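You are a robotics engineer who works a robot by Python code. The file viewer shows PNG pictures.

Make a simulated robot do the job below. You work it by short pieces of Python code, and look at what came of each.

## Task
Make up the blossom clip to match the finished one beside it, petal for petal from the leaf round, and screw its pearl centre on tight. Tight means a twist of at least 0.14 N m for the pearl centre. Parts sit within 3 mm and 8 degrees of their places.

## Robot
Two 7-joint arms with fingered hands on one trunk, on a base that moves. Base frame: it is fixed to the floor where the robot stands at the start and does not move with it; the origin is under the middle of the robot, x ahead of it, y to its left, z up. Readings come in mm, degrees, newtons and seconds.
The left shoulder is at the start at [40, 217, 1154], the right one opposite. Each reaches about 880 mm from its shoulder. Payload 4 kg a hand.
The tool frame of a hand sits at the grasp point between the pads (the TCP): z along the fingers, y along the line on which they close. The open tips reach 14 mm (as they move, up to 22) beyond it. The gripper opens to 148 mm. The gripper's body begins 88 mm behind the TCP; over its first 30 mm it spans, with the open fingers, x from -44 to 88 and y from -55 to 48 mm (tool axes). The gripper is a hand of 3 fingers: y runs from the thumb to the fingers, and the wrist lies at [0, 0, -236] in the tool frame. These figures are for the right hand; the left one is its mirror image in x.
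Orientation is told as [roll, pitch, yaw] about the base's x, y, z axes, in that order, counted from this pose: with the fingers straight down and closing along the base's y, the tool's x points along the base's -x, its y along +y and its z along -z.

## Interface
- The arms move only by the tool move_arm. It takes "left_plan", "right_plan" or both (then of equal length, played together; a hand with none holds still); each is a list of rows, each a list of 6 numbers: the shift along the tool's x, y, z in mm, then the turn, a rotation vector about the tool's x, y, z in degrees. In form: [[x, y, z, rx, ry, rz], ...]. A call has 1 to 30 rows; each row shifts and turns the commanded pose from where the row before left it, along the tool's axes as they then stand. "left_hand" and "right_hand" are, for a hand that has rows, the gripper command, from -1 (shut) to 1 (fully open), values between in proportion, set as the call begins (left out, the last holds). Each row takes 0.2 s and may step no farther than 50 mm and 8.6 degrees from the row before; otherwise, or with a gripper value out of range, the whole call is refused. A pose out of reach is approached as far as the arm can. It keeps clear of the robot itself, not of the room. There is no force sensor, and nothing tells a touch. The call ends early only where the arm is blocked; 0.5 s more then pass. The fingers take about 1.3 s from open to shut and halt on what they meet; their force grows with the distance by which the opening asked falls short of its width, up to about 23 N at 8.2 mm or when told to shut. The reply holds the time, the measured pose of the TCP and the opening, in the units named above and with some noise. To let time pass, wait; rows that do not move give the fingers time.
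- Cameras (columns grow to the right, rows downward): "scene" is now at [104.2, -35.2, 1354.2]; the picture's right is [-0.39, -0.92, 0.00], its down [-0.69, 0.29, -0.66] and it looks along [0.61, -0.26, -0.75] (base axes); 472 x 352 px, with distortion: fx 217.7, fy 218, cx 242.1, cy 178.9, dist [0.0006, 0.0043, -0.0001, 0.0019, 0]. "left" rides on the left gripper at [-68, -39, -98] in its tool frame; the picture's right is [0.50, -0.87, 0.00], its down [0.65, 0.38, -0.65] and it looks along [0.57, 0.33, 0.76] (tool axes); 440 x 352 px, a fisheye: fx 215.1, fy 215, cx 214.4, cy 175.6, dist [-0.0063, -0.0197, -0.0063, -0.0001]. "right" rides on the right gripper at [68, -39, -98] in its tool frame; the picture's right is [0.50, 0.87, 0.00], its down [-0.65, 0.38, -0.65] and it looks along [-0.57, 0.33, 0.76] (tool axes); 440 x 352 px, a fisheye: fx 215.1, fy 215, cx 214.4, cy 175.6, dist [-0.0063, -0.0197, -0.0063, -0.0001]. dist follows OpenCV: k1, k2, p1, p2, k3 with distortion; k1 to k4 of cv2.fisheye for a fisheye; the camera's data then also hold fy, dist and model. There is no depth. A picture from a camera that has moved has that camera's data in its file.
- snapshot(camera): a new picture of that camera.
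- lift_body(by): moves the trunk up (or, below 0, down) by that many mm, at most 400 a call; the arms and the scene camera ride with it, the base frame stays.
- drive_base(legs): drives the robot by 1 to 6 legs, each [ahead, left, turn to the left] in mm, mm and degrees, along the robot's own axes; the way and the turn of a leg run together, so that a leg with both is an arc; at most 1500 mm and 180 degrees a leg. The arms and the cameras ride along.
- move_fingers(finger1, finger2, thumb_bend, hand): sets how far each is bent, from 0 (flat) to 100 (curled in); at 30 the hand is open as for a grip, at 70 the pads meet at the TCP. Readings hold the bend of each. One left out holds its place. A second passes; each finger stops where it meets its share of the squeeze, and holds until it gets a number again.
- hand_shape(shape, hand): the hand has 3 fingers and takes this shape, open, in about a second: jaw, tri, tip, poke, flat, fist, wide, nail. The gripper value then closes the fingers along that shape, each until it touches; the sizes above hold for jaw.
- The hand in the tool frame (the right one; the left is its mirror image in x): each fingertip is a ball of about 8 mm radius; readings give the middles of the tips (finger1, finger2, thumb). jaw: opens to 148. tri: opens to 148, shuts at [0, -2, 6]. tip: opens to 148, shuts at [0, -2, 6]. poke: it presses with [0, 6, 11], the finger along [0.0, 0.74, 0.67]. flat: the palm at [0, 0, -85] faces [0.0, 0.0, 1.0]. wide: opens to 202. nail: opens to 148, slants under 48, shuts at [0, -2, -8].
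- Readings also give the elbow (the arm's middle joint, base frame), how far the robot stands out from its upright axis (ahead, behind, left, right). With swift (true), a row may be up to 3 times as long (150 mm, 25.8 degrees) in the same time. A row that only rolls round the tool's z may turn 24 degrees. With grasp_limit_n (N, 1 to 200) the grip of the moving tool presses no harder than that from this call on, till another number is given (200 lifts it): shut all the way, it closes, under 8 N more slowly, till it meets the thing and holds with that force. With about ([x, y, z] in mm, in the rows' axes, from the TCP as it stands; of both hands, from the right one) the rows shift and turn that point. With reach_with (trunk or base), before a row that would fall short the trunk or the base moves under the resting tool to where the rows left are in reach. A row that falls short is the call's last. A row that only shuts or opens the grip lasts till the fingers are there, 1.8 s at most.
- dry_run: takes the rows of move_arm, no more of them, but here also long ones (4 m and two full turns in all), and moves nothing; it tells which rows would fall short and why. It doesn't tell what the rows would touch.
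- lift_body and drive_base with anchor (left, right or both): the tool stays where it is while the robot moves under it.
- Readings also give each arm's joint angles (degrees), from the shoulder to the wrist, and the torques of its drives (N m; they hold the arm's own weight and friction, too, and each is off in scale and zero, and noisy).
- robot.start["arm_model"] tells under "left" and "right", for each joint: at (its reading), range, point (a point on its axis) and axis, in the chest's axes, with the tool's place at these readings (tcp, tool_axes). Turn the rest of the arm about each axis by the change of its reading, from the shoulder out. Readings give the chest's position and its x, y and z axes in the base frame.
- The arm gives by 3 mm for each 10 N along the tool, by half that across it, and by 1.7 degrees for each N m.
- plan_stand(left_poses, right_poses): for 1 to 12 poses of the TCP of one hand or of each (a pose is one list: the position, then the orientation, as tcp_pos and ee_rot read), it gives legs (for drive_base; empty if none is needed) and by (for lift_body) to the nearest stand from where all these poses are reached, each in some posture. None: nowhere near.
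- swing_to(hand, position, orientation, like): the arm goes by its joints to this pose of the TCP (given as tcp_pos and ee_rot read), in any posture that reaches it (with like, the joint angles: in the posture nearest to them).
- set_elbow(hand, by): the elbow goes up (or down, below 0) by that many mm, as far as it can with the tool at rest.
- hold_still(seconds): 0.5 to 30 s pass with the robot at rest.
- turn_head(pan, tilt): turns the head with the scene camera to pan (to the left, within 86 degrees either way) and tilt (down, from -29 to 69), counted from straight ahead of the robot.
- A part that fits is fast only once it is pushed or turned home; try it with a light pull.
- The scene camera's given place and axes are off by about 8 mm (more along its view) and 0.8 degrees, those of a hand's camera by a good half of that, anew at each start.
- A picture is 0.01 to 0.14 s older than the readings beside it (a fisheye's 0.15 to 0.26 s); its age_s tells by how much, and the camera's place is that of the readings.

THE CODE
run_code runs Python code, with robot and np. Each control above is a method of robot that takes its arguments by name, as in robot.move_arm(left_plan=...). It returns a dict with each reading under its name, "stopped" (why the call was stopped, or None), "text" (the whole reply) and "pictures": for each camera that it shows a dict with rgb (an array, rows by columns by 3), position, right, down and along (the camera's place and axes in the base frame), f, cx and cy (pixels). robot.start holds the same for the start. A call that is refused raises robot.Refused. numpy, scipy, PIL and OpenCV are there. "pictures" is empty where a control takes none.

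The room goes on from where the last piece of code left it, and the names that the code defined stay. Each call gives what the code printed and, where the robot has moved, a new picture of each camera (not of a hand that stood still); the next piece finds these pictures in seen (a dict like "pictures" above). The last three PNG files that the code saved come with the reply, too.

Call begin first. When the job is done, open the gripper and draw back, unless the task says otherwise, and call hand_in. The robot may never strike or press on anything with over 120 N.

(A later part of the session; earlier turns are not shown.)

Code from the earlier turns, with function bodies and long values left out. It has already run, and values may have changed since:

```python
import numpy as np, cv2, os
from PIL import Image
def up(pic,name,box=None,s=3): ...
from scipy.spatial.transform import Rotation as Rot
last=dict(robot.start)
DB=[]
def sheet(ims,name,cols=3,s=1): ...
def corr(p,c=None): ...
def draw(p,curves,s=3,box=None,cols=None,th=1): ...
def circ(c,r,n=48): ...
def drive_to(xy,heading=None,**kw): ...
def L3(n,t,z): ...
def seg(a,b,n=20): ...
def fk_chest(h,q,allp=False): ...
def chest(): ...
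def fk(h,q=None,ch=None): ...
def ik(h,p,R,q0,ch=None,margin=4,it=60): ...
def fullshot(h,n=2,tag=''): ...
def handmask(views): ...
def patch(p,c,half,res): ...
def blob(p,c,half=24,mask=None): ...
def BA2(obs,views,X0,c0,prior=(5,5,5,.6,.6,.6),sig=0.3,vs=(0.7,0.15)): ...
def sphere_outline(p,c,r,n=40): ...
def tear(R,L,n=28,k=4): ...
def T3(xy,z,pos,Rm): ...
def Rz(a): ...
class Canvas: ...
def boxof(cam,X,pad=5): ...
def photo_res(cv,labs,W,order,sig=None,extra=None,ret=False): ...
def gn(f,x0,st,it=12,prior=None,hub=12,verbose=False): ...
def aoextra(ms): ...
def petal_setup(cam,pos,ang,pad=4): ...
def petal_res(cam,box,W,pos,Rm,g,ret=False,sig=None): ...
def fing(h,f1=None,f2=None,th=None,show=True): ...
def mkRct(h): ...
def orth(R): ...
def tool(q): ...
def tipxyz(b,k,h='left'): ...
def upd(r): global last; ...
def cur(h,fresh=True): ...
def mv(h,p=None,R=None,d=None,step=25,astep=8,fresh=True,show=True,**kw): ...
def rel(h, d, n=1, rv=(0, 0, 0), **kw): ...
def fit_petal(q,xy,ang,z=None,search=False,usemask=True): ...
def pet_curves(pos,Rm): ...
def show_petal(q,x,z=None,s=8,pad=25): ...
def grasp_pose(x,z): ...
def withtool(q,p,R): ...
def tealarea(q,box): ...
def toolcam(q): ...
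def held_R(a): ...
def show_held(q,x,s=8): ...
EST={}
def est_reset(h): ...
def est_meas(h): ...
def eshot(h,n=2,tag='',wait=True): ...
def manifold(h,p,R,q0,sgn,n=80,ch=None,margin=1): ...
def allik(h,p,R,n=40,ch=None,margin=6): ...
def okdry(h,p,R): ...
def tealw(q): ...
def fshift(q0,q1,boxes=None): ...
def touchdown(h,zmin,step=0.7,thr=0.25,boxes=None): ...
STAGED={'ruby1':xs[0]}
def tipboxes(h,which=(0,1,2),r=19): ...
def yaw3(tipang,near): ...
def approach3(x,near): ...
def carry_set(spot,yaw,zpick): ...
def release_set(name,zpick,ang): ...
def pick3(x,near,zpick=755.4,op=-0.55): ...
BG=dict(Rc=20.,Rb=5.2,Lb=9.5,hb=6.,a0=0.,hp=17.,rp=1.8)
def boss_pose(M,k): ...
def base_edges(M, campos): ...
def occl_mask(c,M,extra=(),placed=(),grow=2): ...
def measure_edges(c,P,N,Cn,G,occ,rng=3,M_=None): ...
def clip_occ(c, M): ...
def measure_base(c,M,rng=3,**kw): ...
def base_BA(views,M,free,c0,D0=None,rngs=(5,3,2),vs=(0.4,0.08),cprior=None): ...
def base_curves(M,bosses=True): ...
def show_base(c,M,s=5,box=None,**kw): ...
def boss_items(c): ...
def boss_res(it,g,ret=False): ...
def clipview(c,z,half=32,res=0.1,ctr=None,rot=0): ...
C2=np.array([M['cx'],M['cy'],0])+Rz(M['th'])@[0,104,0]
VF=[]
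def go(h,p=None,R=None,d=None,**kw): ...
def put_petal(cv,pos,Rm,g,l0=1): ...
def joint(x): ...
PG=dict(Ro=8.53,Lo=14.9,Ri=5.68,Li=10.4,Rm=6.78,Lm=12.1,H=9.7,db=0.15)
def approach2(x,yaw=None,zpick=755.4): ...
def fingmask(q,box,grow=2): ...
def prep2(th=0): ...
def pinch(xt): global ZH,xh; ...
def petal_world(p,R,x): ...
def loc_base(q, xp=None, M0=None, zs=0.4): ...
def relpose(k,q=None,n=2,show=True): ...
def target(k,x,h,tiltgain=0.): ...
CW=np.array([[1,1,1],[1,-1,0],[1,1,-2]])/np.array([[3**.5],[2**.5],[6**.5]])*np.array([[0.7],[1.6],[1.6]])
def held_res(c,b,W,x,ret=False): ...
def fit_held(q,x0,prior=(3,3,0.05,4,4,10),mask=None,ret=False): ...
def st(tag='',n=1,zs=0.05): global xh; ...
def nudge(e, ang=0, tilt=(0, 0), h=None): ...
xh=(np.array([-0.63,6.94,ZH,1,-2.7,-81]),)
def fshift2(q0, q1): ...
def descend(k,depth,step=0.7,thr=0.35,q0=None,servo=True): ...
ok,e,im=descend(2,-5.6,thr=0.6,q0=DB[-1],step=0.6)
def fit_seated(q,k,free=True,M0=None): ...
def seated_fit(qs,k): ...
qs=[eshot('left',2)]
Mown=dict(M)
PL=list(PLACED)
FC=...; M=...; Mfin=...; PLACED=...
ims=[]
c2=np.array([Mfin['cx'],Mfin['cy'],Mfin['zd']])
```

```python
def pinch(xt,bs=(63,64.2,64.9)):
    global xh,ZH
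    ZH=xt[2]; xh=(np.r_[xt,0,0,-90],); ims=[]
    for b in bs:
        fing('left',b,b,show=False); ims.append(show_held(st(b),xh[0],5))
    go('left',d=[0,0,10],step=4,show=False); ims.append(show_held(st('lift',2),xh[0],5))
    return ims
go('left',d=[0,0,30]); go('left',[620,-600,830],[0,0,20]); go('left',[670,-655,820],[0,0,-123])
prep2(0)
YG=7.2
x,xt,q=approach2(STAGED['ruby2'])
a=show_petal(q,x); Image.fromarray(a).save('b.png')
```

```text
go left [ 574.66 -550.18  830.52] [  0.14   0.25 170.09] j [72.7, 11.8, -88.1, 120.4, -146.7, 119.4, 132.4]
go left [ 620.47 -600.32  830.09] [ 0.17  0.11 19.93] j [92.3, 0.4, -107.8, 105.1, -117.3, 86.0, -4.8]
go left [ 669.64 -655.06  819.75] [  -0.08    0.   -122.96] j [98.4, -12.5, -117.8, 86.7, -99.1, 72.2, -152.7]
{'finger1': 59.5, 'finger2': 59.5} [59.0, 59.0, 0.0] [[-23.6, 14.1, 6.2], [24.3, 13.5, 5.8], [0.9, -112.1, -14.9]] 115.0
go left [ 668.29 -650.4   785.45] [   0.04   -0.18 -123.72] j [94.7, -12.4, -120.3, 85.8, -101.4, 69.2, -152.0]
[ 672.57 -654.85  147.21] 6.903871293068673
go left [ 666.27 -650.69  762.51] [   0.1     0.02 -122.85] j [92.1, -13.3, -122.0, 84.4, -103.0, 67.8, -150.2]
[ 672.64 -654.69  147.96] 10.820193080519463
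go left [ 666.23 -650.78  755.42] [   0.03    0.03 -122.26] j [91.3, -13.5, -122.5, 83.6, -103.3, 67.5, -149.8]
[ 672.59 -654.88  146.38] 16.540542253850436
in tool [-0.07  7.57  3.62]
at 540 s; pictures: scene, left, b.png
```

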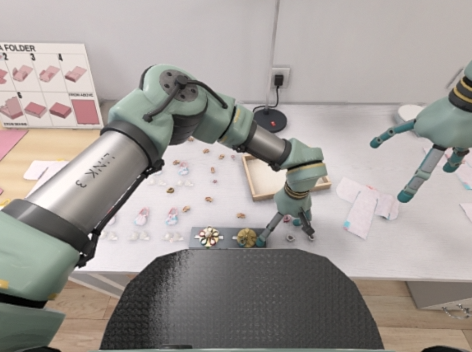

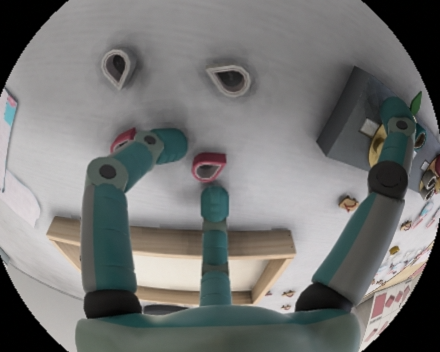

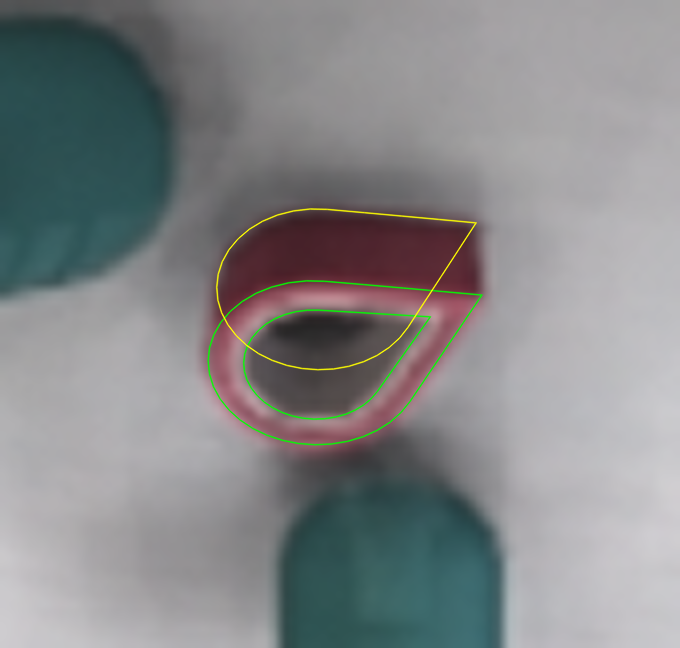

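```python
ims=pinch(xt); sheet(ims,'b.png',4)
def carry_to(k,via_yaw=None):
    go('left',d=[0,0,55])
    p,R=target(k,xh[0],45)
    if via_yaw is not None: go('left',(p+EST['left'][0])/2,[0,0,via_yaw])
    go('left',p,R); st('high',2)
    p,R=target(k,xh[0],17); go('left',p,R,step=12)
    e,ang,Rm,im=relpose(k,n=2); nudge(e,ang,np.degrees(Rm[:2,2])*0.6,h=7)
    e,ang,Rm,im=relpose(k,n=2); return e,ang,Rm,im
e,ang,Rm,im=carry_to(1); Image.fromarray(im).save('a.png')
```

```text
63 z 755.4 [[-18.1, 10.1, 5.9], [17.7, 10.3, 6.2]] [ -0.13   7.56   3.63   0.15  -1.22 -87.81] 3.9
64.2 z 755.4 [[-16.6, 8.5, 6.2], [16.2, 9.1, 5.7]] [ -0.8    7.19   3.64   0.18  -2.31 -88.06] 3.5
64.9 z 755.4 [[-16.6, 8.5, 6.2], [16.2, 9.1, 5.7]] [ -0.82   7.21   3.66  -0.02  -2.6  -87.65] 4.0
lift z 765.3 [[-16.6, 8.5, 6.2], [16.2, 9.1, 5.7]] [ -1.02   7.14   3.61  -1.38   0.88 -87.88] 4.0
go left [ 666.43 -650.52  820.13] [   0.05    0.05 -122.38] j [98.8, -11.7, -118.0, 88.4, -99.3, 71.5, -151.1]
go left [ 580.81 -540.35  824.85] [-0.1   0.11 -2.98] j [92.5, 9.9, -111.3, 119.0, -122.4, 83.5, -21.2]
high z 824.9 [[-16.6, 8.5, 6.2], [16.2, 9.1, 5.7]] [ -0.99   7.02   3.6   -3.81   1.12 -87.16] 3.7
go left [ 581.4  -539.4   795.85] [ 0.08 -0.16 -2.42] j [89.4, 9.4, -113.8, 117.6, -126.2, 82.0, -19.5]
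hold z 795.8 [[-16.6, 8.5, 6.2], [16.2, 9.1, 5.7]] [ -0.93   7.02   3.64  -5.73  -0.39 -86.15] 3.6
  base d [-0.75  0.67 -0.06 -0.07] sd [0.08 0.04 0.16 0.11] [50 16 12 17] res 0.09 pad 0.46 | err [-0.78  1.22 16.45] ang -0.9 tilt [-0.8  -5.77]
hold z 786.8 [[-16.6, 8.5, 6.2], [16.2, 9.1, 5.7]] [ -1.09   7.04   3.63  -3.86   0.85 -86.85] 3.7
  base d [ 0.33  0.48 -0.28 -0.13] sd [0.11 0.04 0.23 0.12] [46 16 12 22] res 0.08 pad 0.50 | err [ 1.15 -0.2   6.76] ang 0.7 tilt [ 1.11 -0.58]
at 555 s; pictures: scene, left, b.png, a.png
```

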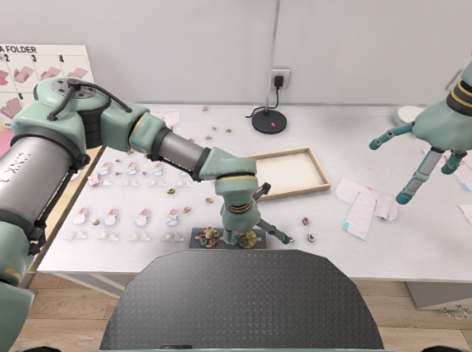

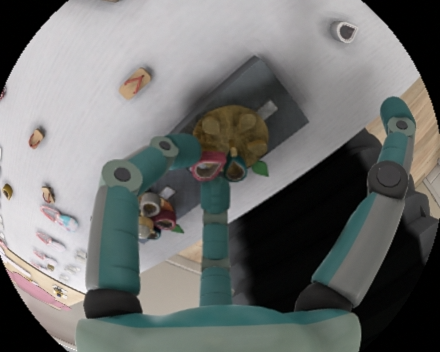

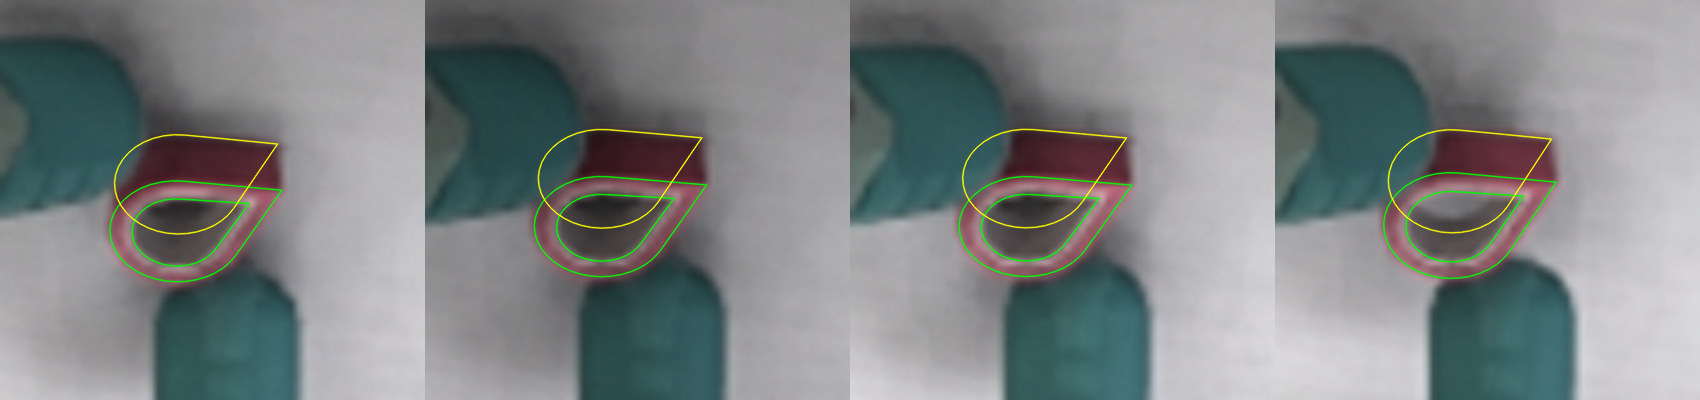

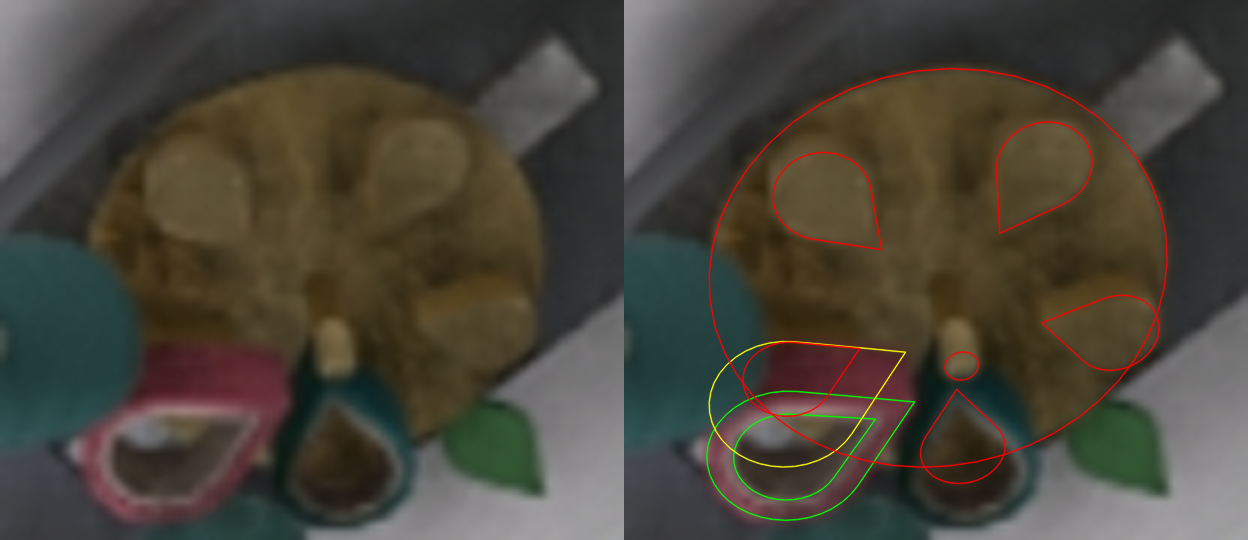

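```python
nudge(e,ang*0.5,h=3)
e,ang,Rm,im=relpose(1,n=2); nudge(e*0.9,ang*0.5,h=1.3)
e,ang,Rm,im=relpose(1,n=2)
if np.hypot(*e[:2])>0.25: nudge(e*0.9); e,ang,Rm,im=relpose(1,n=2)
def descend(k,depth,step=0.8,thr=0.6,q0=None,servo=True):
    q0=q0 or DB[-1]; x0=xh[0].copy()
    while True:
        go('left',d=[0,0,-step],show=False)
        e,ang,Rm,im=relpose(k,n=2); s=fshift2(q0,DB[-1]); print('    shift',s,last['left_joint torques'])
        if np.abs(s).max()>thr or np.hypot(*(xh[0][:2]-x0[:2]))>0.9: return False,e,im
        if e[2]<depth: return True,e,im
        if servo and e[2]>0.4 and np.hypot(*e[:2])>0.3: nudge(e*0.8)
ok,e,im=descend(1,-2.8); print(ok); Image.fromarray(im).save('a.png')
```

```text
hold z 783.0 [[-16.6, 8.5, 6.2], [16.2, 9.1, 5.7]] [ -1.08   7.04   3.61  -4.5    0.22 -86.29] 4.4
  base d [ 0.36  0.09 -0.04 -0.16] sd [0.08 0.04 0.15 0.12] [44 17 12 21] res 0.13 pad 0.62 | err [ 0.23 -0.14  3.23] ang 0.1 tilt [ 0.47 -1.15]
hold z 781.3 [[-16.6, 8.5, 6.2], [16.2, 9.1, 5.7]] [ -0.69   7.13   3.63  -4.6   -1.34 -84.42] 4.5
  base d [ 0.16  0.25 -0.59  0.2 ] sd [0.1  0.04 0.2  0.12] [45 18 12 22] res 0.12 pad 0.69 | err [-0.08  0.1   0.9 ] ang -2.2 tilt [-1.05 -1.25]
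hold z 780.6 [[-16.6, 8.5, 6.2], [16.2, 9.1, 5.7]] [ -0.54   7.2    3.65  -3.34  -1.6  -85.81] 3.9
  base d [ 0.05  0.27 -0.    0.13] sd [0.08 0.04 0.14 0.11] [43 19 12 21] res 0.14 pad 0.59 | err [-0.26 -0.14  0.74] ang -0.8 tilt [-1.26  0.01]
    shift [ 0.05  0.08 -0.02] [12.42, -2.41, 8.87, -1.05, -0.09, 0.01, -0.25]
hold z 779.8 [[-16.6, 8.5, 6.2], [15.3, 10.0, 6.5]] [ -0.68   7.07   3.62  -0.79  -3.09 -86.54] 3.4
  base d [ 0.28  0.72  0.05 -0.  ] sd [0.08 0.04 0.14 0.12] [45 20 12 21] res 0.14 pad 0.46 | err [ 0.37 -0.42  0.04] ang -0.1 tilt [-2.66  2.66]
    shift [-0.04  0.02 -0.06] [12.22, -2.47, 8.4, -1.59, -0.04, -0.01, -0.17]
hold z 778.8 [[-15.7, 9.0, 6.5], [16.5, 9.6, 7.1]] [ -1.79   6.45   3.58   2.34  -5.62 -93.52] 4.3
  base d [ 0.25  0.29 -0.23  0.01] sd [0.09 0.04 0.16 0.11] [45 25 12 19] res 0.17 pad 0.51 | err [ 1.77 -2.02 -1.08] ang 6.6 tilt [-5.09  5.79]
    shift [ 0.12  0.1  -1.06] [12.37, -2.64, 8.74, -1.26, -0.07, -0.15, -0.15]
False
at 561 s; pictures: scene, left, a.png
```

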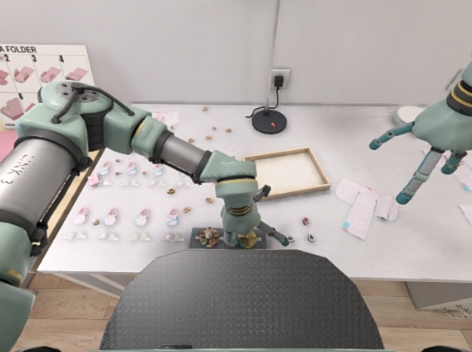

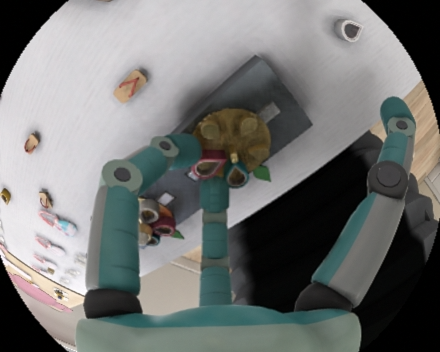

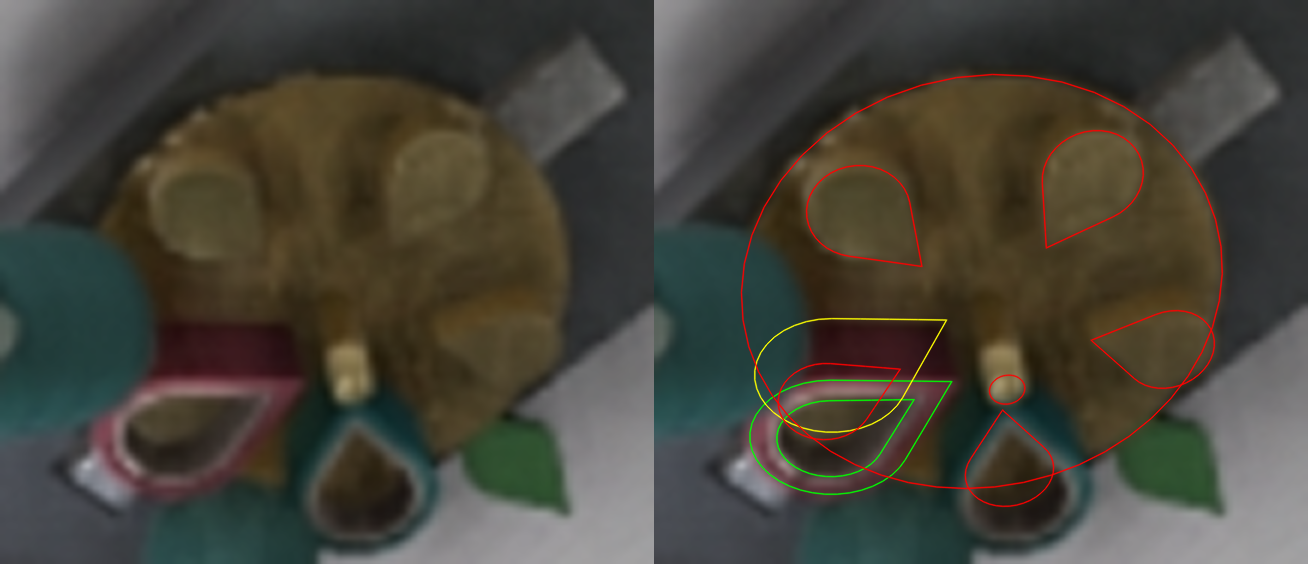

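```python
q=eshot('left',4)
for z0 in (3.6,5.5,7.5):
    x0=np.r_[-1.8+(z0-3.6)*0.66,6.45+(z0-3.6)*0.45,z0,0,-3,-92]
    x,r,sd=fit_held(q,x0,prior=(3,3,0.05,6,6,10)); xs=xh; xh=(x,r); print(x,r); e,ang,Rm,im=relpose(1,q); xh=xs
print(fit_held(q,np.r_[-0.5,7.3,5.5,0,-3,-92],prior=(3,3,3,6,6,10)))
up(q,'a.png',(175,120,265,205),11)
```

```text
[ -2.     6.34   3.63  -0.63  -4.84 -89.62] 3.990633664775009
  base d [ 0.39  0.26 -0.46  0.03] sd [0.09 0.04 0.16 0.1 ] [45 25 12 19] res 0.16 pad 0.42 | err [ 2.01 -1.66 -1.39] ang 3.0 tilt [-4.42  2.81]
[ -0.73   7.18   5.49  -1.57  -4.05 -88.91] 3.9986672024216534
  base d [ 0.39  0.26 -0.46  0.03] sd [0.09 0.04 0.16 0.1 ] [45 25 12 19] res 0.16 pad 0.42 | err [ 0.63 -0.73 -3.31] ang 2.3 tilt [-3.66  1.85]
[  0.51   8.08   7.49  -3.19  -2.66 -87.03] 3.9644601344028736
  base d [ 0.39  0.26 -0.46  0.03] sd [0.09 0.04 0.16 0.1 ] [45 25 12 19] res 0.16 pad 0.42 | err [-0.82  0.38 -5.37] ang 0.5 tilt [-2.33  0.18]
(array([ -0.73,   7.2 ,   5.61,  -2.23,  -3.93, -87.57]), np.float64(3.9934408079590304), array([0.07, 0.06, 0.11, 0.47, 0.48, 0.54]))
at 561 s; pictures: scene, a.png
```

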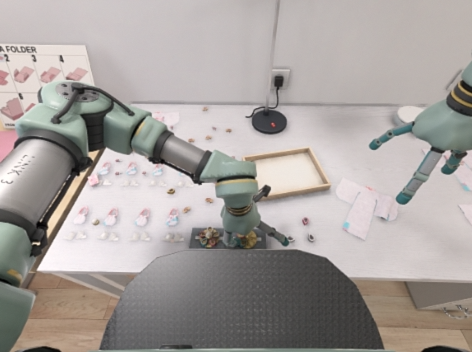

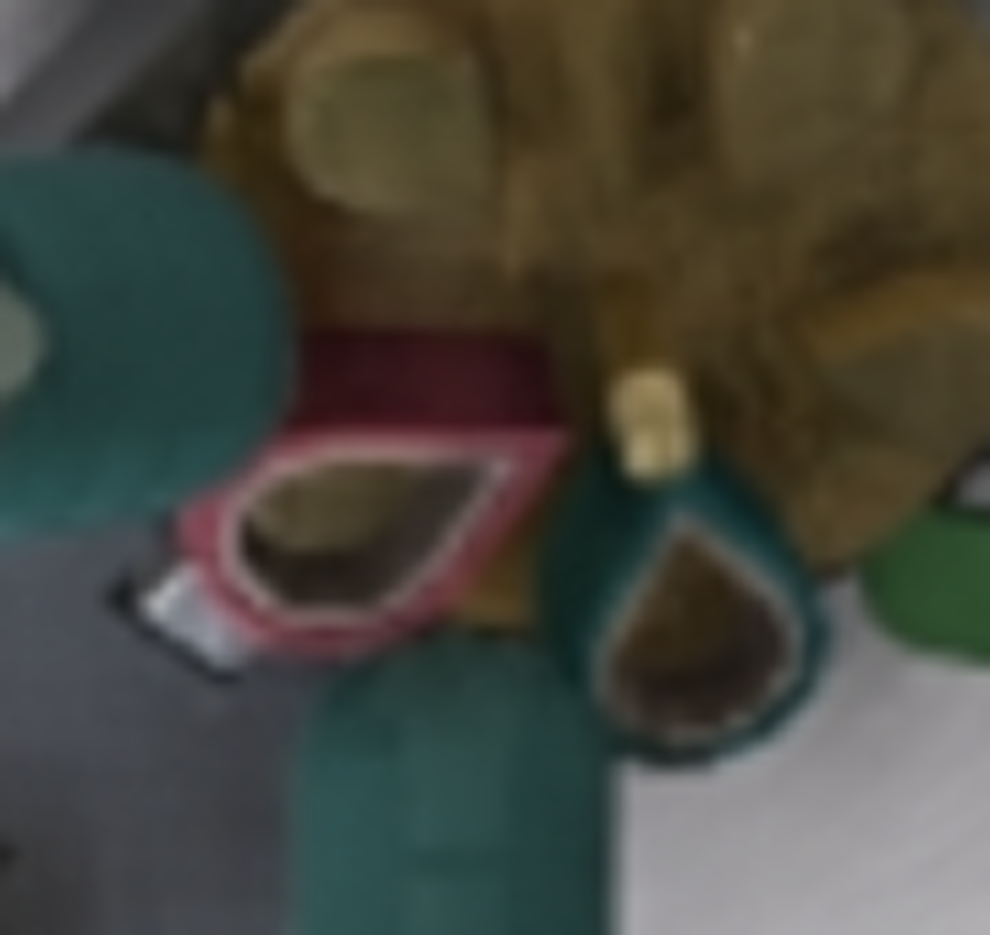

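```python
def release_check(k,yaw2):
    global PLACED
    for b in (63,61):
        fing('left',b,b,show=False)
    go('left',d=[0,0,22],step=4)
    if k not in PLACED: PLACED=PLACED+[k]
    qs=[eshot('left',2)]
    go('left',[581,-552,805],[0,0,yaw2]); qs.append(eshot('left',2))
    x,ims=seated_fit(qs,k)
    sheet(ims,'a.png',2,8); sheet([q['rgb'][80:200,150:280] for q in qs],'b.png',2,5)
    return qs
qs=release_check(1,100); seated_fit(qs,2);
```

```text
go left [ 581.44 -539.4   800.83] [-3.27  0.31 -1.9 ] j [88.8, 12.2, -112.2, 118.2, -124.9, 80.0, -20.6]
go left [ 581.09 -552.58  805.14] [ -0.06   0.11 100.2 ] j [76.0, 11.4, -96.9, 117.1, -140.7, 106.1, 69.2]
  d [ 0.14  0.83  0.28 -0.04]
  d [ 0.43  1.25  0.52 -0.  ]
petal 1 offset/top height [-0.17  0.11 10.53] tilt,turn [-1.19  0.82 -0.19] res 3.8 [0.02 0.02 0.04]
  d [ 0.14  0.83  0.28 -0.04]
  d [ 0.43  1.25  0.52 -0.  ]
petal 2 offset/top height [-0.04 -0.26 10.6 ] tilt,turn [-0.81  1.64  0.19] res 5.6 [0.06 0.04 0.08]
at 569 s; pictures: scene, left, a.png, b.png
```

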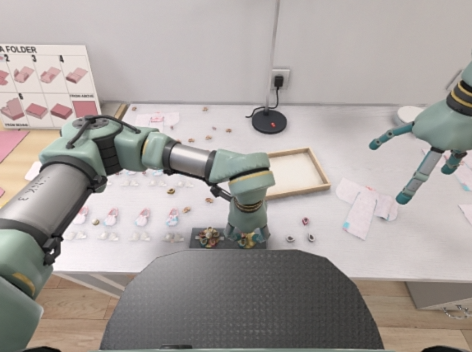

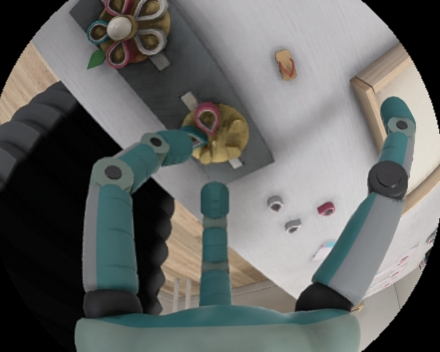

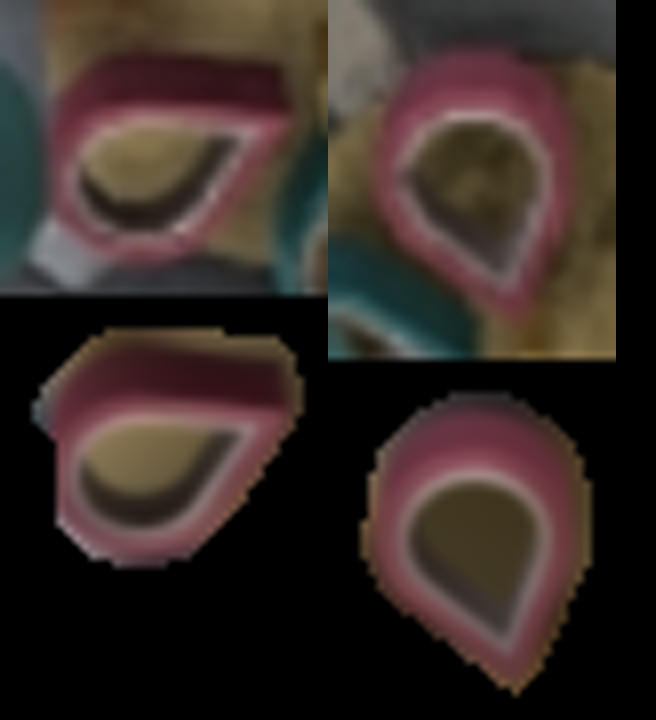

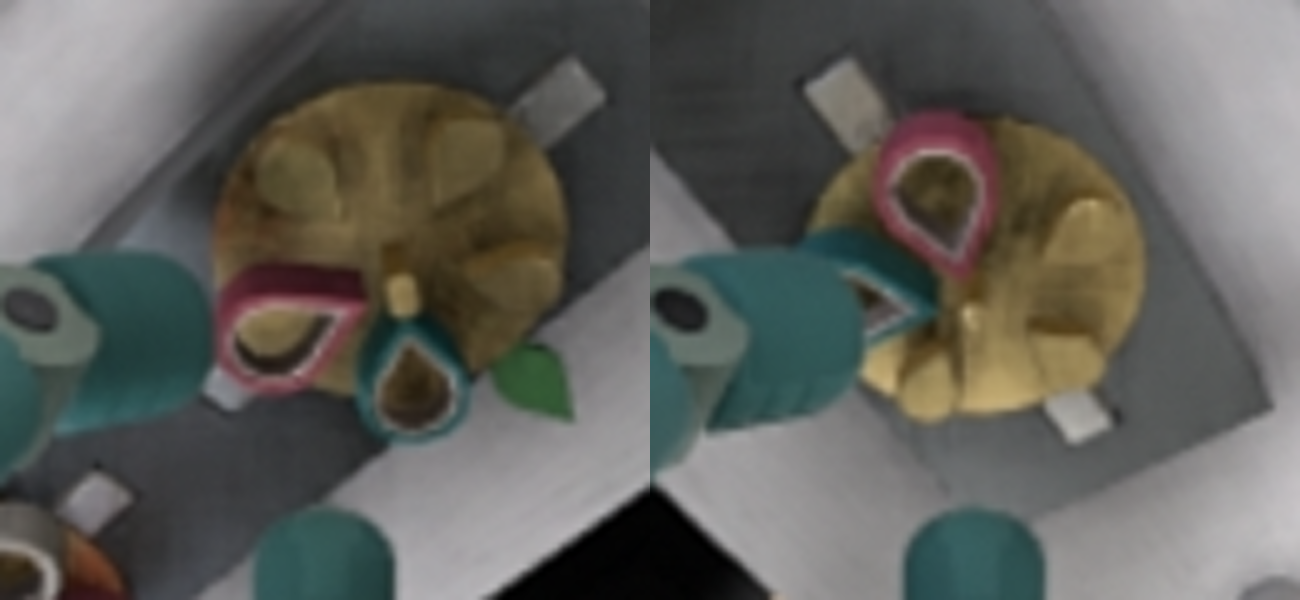

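```python
M['cx']-=0.2; M['cy']-=0.7
go('left',d=[0,0,25]); go('left',[615,-660,820],[0,0,3])
prep2(0); YG=7.0
x,xt,q=approach2(STAGED['white1'])
a=show_petal(q,x); Image.fromarray(a).save('a.png')
assert abs(xt[0])<1.2 and 6<xt[1]<8.2
ims=pinch(xt,(63,64,65)); sheet(ims,'b.png',4)
```

```text
go left [ 580.94 -552.32  830.62] [ -0.08   0.18 100.13] j [78.5, 11.4, -95.0, 118.6, -138.2, 108.0, 69.1]
go left [ 614.51 -659.32  819.67] [0.06 0.12 3.14] j [88.9, -8.2, -107.0, 98.4, -119.3, 87.4, -19.2]
{'finger1': 59.5, 'finger2': 59.5} [59.0, 59.0, 0.0] [[-24.6, 14.0, 6.6], [25.1, 13.9, 5.4], [0.9, -112.1, -14.9]] 114.8
go left [ 615.55 -675.95  785.24] [0.16 0.01 2.54] j [85.1, -11.5, -109.8, 93.4, -121.0, 85.3, -19.7]
[ 615.34 -669.72  272.45] 5.770133991701288
go left [ 615.91 -676.59  761.79] [0.   0.04 2.53] j [81.6, -11.4, -110.7, 91.6, -123.9, 84.6, -20.2]
[ 615.45 -669.4   274.13] 6.661205126832891
go left [ 615.63 -676.51  755.59] [ 0.02 -0.15  4.07] j [80.9, -11.6, -111.1, 91.1, -124.7, 84.5, -18.5]
[ 615.24 -668.73  274.3 ] 9.248530871458135
in tool [-0.16  7.79  3.8 ]
63 z 755.6 [[-18.0, 10.3, 6.8], [18.3, 9.5, 5.5]] [ -0.61   7.33   3.78   0.71  -1.07 -89.34] 3.5
64 z 755.6 [[-16.2, 9.0, 6.4], [16.3, 10.0, 5.7]] [ -0.64   7.31   3.81   2.13  -0.64 -90.78] 3.5
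65 z 755.6 [[-15.4, 8.7, 5.2], [14.9, 8.5, 5.8]] [ -0.44   6.35   3.83   3.56  -4.23 -94.16] 4.2
lift z 765.3 [[-15.4, 8.7, 5.2], [14.9, 8.5, 5.8]] [ -0.48   6.63   3.79   2.63  -2.79 -92.1 ] 4.5
at 586 s; pictures: scene, left, a.png, b.png
```

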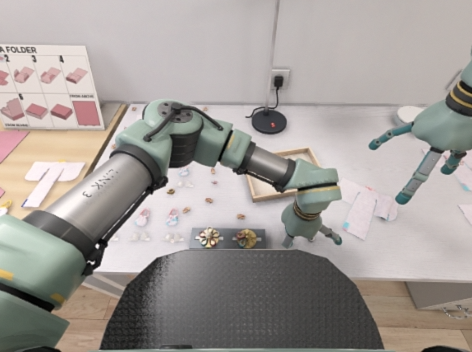

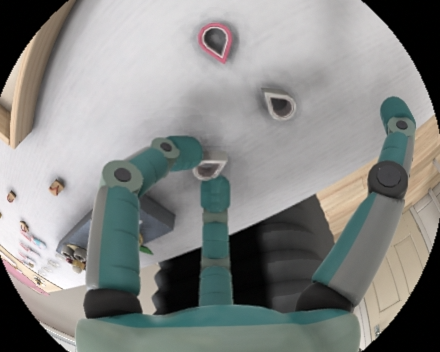

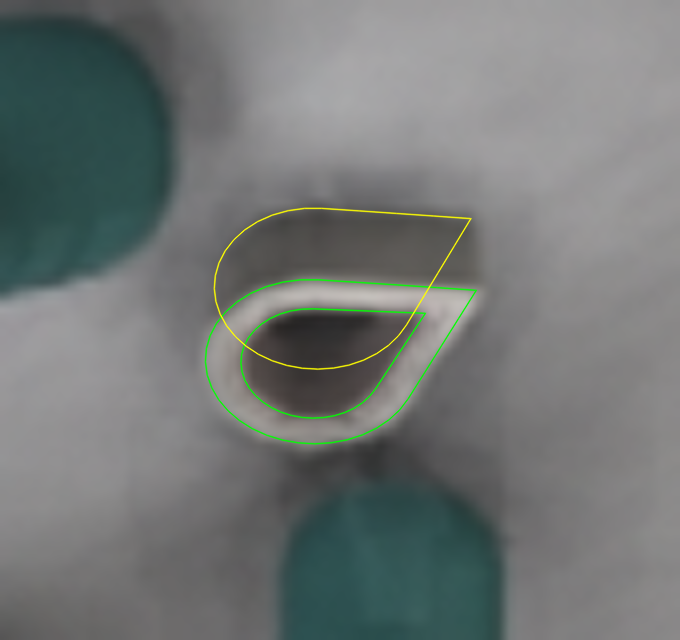

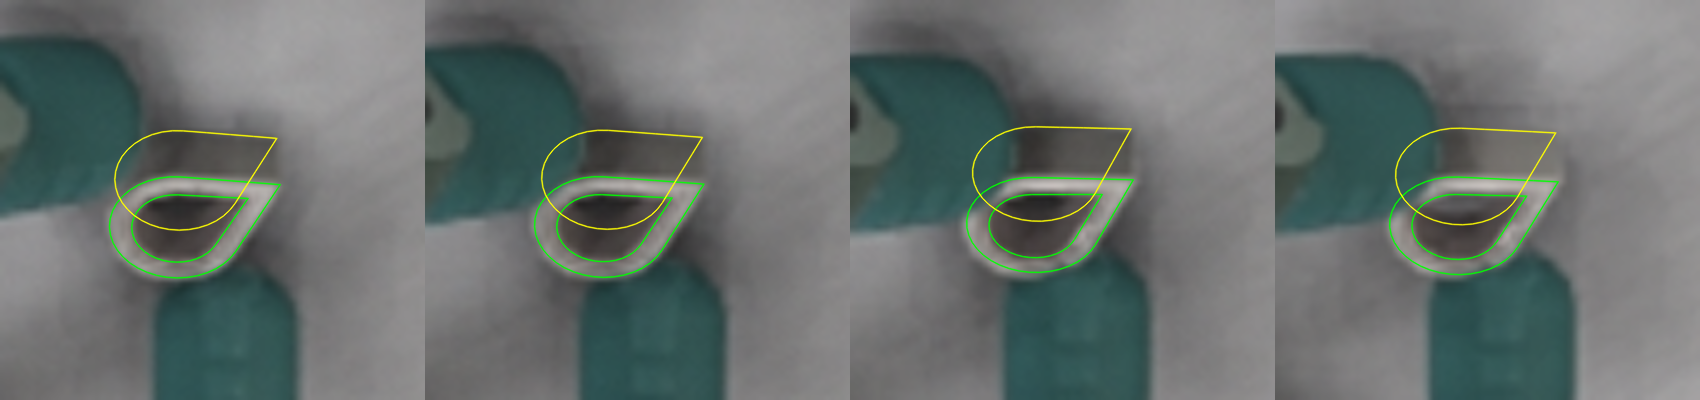

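```python
ONECOL=True
_put=put_petal
def put_petal(cv,pos,Rm,g,l0=1):
    _put(cv,pos,Rm,g,l0)
    if ONECOL: cv.L[cv.L==l0+2]=l0+1
print(fit_held(DB[-1],xh[0]+[.1,.1,0,0,0,0]))
e,ang,Rm,im=carry_to(0)
nudge(e,ang*0.6,np.degrees(Rm[:2,2])*0.3,h=3.2)
e,ang,Rm,im=relpose(0,n=3)
Image.fromarray(im).save('a.png'); Image.fromarray(cv2.resize(fit_held(DB[-1],xh[0],ret=True),None,fx=7,fy=7,interpolation=cv2.INTER_CUBIC)).save('b.png')
```

```text
(array([ -0.63,   6.62,   3.74,   1.59,  -2.28, -91.78]), np.float64(4.887523019866361), array([0.05, 0.04, 0.05, 0.5 , 0.47, 0.56]))
go left [ 615.64 -676.34  821.11] [-0.02  0.01  3.96] j [88.2, -10.6, -106.1, 95.9, -119.8, 88.7, -19.0]
go left [ 594.61 -549.24  824.28] [ -0.03  -0.15 -79.24] j [99.6, 5.6, -117.9, 115.9, -113.4, 72.4, -94.8]
high z 824.3 [[-15.4, 8.7, 5.2], [14.9, 8.5, 5.8]] [ -0.47   6.5    3.83  -0.41   0.17 -91.46] 5.0
go left [ 593.88 -549.59  796.41] [ -0.11  -0.05 -78.69] j [96.3, 4.7, -120.1, 114.2, -116.5, 71.0, -93.0]
hold z 796.4 [[-15.4, 8.7, 5.2], [14.9, 8.5, 5.8]] [ -0.38   6.51   3.81   0.04  -1.86 -91.89] 4.9
  base d [-0.06 -0.25 -0.37  0.07] sd [0.05 0.08 0.2  0.1 ] [44 26 12 24] res 0.12 pad 0.45 | err [-0.35 -0.73 16.46] ang 0.4 tilt [-0.22  1.9 ]
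hold z 787.1 [[-15.4, 8.7, 5.2], [14.9, 8.5, 5.8]] [ -0.45   6.47   3.81  -2.14  -3.9  -88.78] 4.8
  base d [ 0.03  0.09 -0.03  0.14] sd [0.05 0.07 0.15 0.1 ] [40 25 12 22] res 0.14 pad 0.42 | err [0.37 0.27 7.48] ang -3.2 tilt [-2.71  2.37]
hold z 782.8 [[-15.4, 8.7, 5.2], [14.9, 8.5, 5.8]] [ -0.47   6.39   3.78  -0.23  -2.72 -90.24] 4.1
  base d [ 0.    0.26 -0.57  0.15] sd [0.05 0.11 0.24 0.11] [39 24 12 21] res 0.17 pad 0.45 | err [-0.39  0.46  2.6 ] ang 0.1 tilt [0.15 0.71]
at 596 s; pictures: scene, left, a.png, b.png
```

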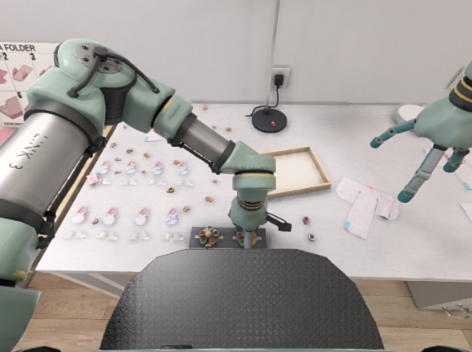

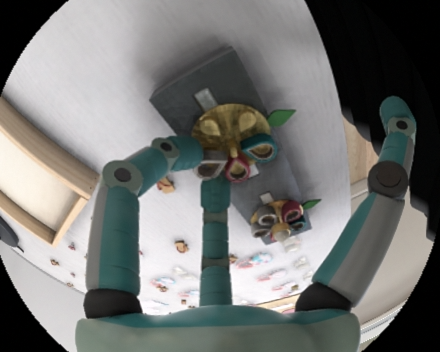

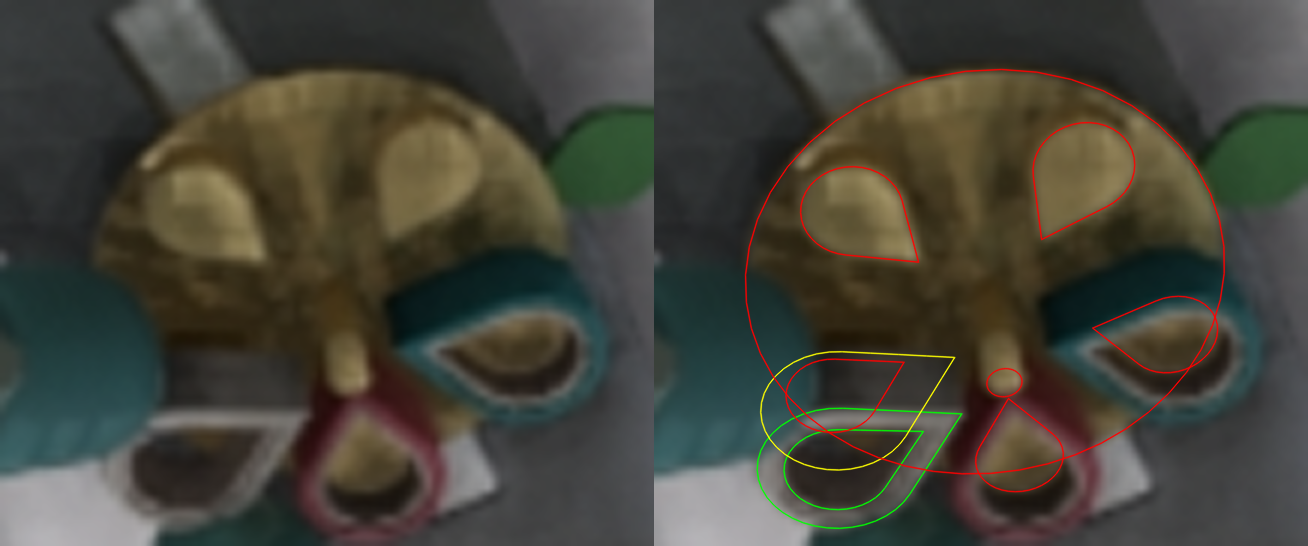

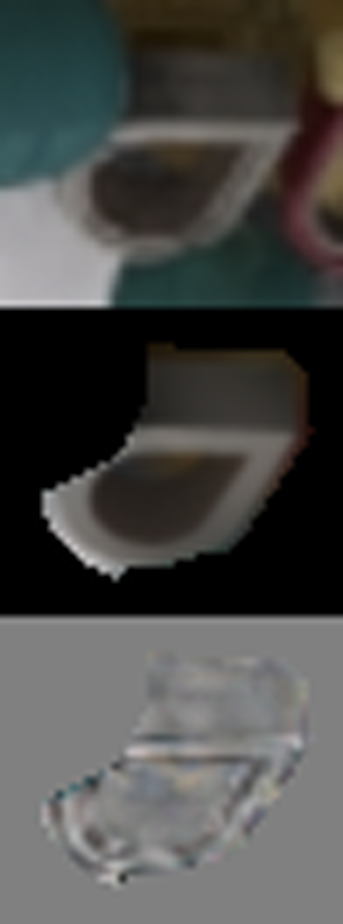

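```python
nudge(e*0.9,ang*0.5,h=1.3)
e,ang,Rm,im=relpose(0,n=3)
if np.hypot(*e[:2])>0.25: nudge(e*0.9); e,ang,Rm,im=relpose(0,n=3)
ok,e,im=descend(0,-2.6); print(ok); Image.fromarray(im).save('a.png')
```

```text
hold z 781.8 [[-15.4, 8.7, 5.2], [14.9, 8.5, 5.8]] [ -0.37   6.32   3.84   0.53  -2.49 -91.47] 4.2
  base d [-0.13 -0.14 -0.69  0.1 ] sd [0.05 0.12 0.24 0.11] [38 24 12 21] res 0.18 pad 0.50 | err [-0.33 -0.39  1.39] ang 1.4 tilt [0.97 0.54]
hold z 781.6 [[-15.4, 8.7, 5.2], [14.9, 8.5, 5.8]] [ -0.4    6.35   3.79  -0.2   -2.87 -90.58] 4.4
  base d [ 0.48 -0.05 -0.8   0.29] sd [0.05 0.1  0.21 0.1 ] [41 24 12 23] res 0.15 pad 0.44 | err [ 0.74 -0.08  1.14] ang 0.3 tilt [0.08 0.75]
hold z 780.8 [[-15.4, 8.7, 5.2], [14.9, 8.5, 5.8]] [ -0.48   6.3    3.78   0.93  -2.58 -91.25] 4.4
  base d [ 0.51 -0.03 -0.05  0.28] sd [0.05 0.08 0.15 0.1 ] [41 24 12 22] res 0.15 pad 0.50 | err [ 0.53 -0.11  1.1 ] ang 1.0 tilt [1.21 0.72]
    shift [-0.03 -0.04  0.01] [12.5, -1.47, 8.15, -1.98, 0.02, 0.12, -0.19]
hold z 779.8 [[-15.4, 8.7, 5.2], [14.9, 8.5, 5.8]] [ -0.42   6.4    3.8    0.7   -1.76 -91.47] 4.3
  base d [-0.64  0.13 -1.75 -1.  ] sd [0.06 0.16 0.35 0.11] [38 19 12 15] res 0.16 pad 0.18 | err [-1.    0.81 -1.53] ang 2.5 tilt [ 1.17 -0.15]
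    shift [-0.17 -0.14  0.02] [12.24, -1.58, 7.77, -2.2, 0.07, 0.19, -0.12]
hold z 779.1 [[-15.4, 8.7, 5.2], [14.9, 8.5, 5.8]] [ -0.41   6.44   3.78   0.16  -1.81 -91.09] 4.3
  base d [-0.64  0.06 -0.73 -0.92] sd [0.06 0.15 0.35 0.12] [39 20 12 15] res 0.18 pad 0.23 | err [-0.83  0.69 -1.24] ang 2.0 tilt [ 0.66 -0.23]
    shift [-0.15 -0.17  0.01] [12.75, -1.22, 8.01, -2.28, 0.17, 0.09, -0.17]
hold z 778.4 [[-15.4, 8.7, 5.2], [14.9, 8.5, 5.8]] [ -0.55   6.47   3.77  -0.62  -2.16 -90.31] 4.3
  base d [-0.33 -0.42 -0.17  0.36] sd [0.05 0.09 0.17 0.09] [39 25 12 21] res 0.17 pad 0.46 | err [-0.19 -0.07 -1.39] ang -0.1 tilt [-0.17 -0.06]
    shift [-0.13 -0.12 -0.09] [12.82, -1.4, 7.65, -1.64, 0.08, 0.12, -0.2]
hold z 777.5 [[-15.4, 8.7, 5.2], [14.9, 8.5, 5.8]] [ -0.49   6.41   3.84  -1.45  -3.32 -89.73] 4.9
  base d [-0.16 -0.95 -0.4   0.5 ] sd [0.05 0.11 0.21 0.1 ] [37 24 12 21] res 0.15 pad 0.41 | err [-0.11 -0.69 -2.54] ang -0.8 tilt [-1.26  0.89]
    shift [-0.08  0.04 -0.03] [12.45, -1.22, 8.14, -1.95, 0.07, 0.22, -0.14]
hold z 776.8 [[-15.4, 8.7, 5.2], [14.9, 8.5, 5.8]] [ -0.4    6.34   3.85  -0.97  -3.74 -90.4 ] 4.5
  base d [ 0.14 -0.88  0.11  0.48] sd [0.05 0.09 0.16 0.09] [37 24 12 21] res 0.15 pad 0.57 | err [-0.17 -0.54 -2.72] ang -0.1 tilt [-0.9  1.4]
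    shift [ 0.04  0.08 -0.05] [12.94, -1.29, 8.02, -1.68, -0.05, 0.16, -0.21]
True
at 604 s; pictures: scene, left, a.png
```

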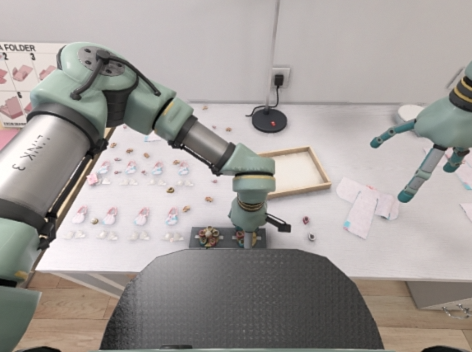

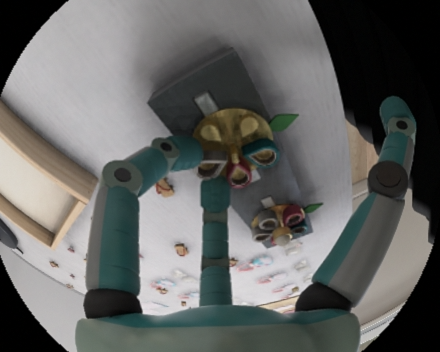

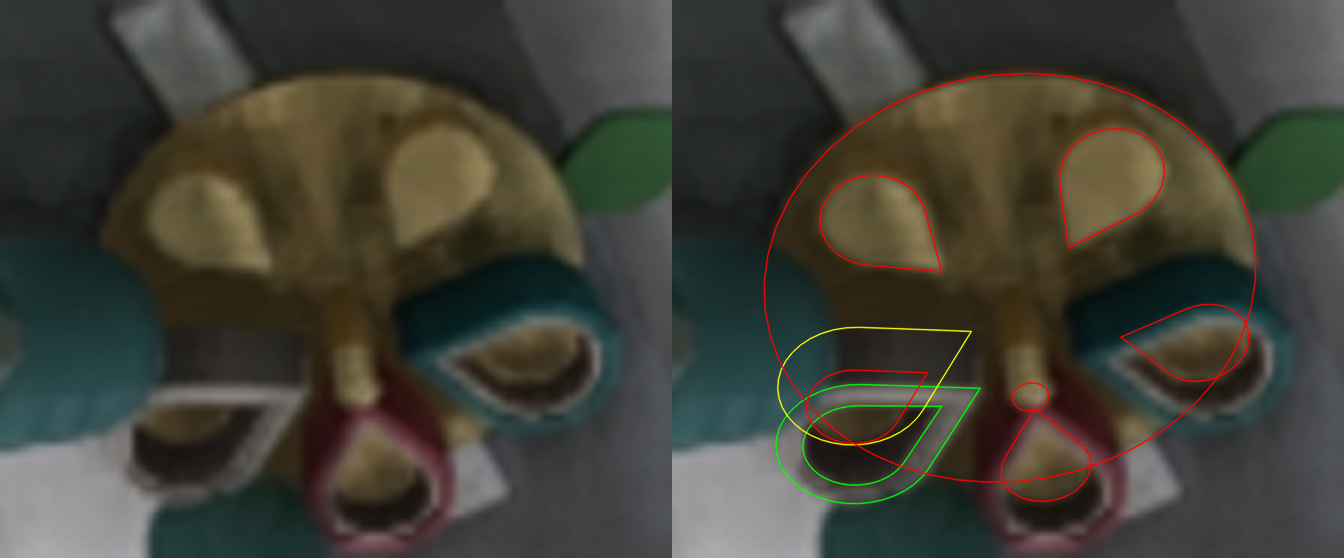

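```python
qs=release_check(0,20)
```

```text
go left [ 593.91 -548.84  798.93] [ -0.37   2.2  -77.21] j [97.0, 3.3, -120.2, 113.0, -114.7, 72.9, -93.0]
go left [ 581.75 -552.2   806.17] [ 0.03 -0.01 20.14] j [86.8, 9.3, -106.7, 117.3, -128.2, 91.1, -1.1]
  d [-0.08 -1.02 -0.08  0.59]
  d [-0.07 -1.05  0.09  0.3 ]
petal 0 offset/top height [-0.17  0.16 10.47] tilt,turn [-0.45 -0.62  1.28] res 5.1 [0.02 0.02 0.05]
at 611 s; pictures: scene, left, a.png, b.png
```

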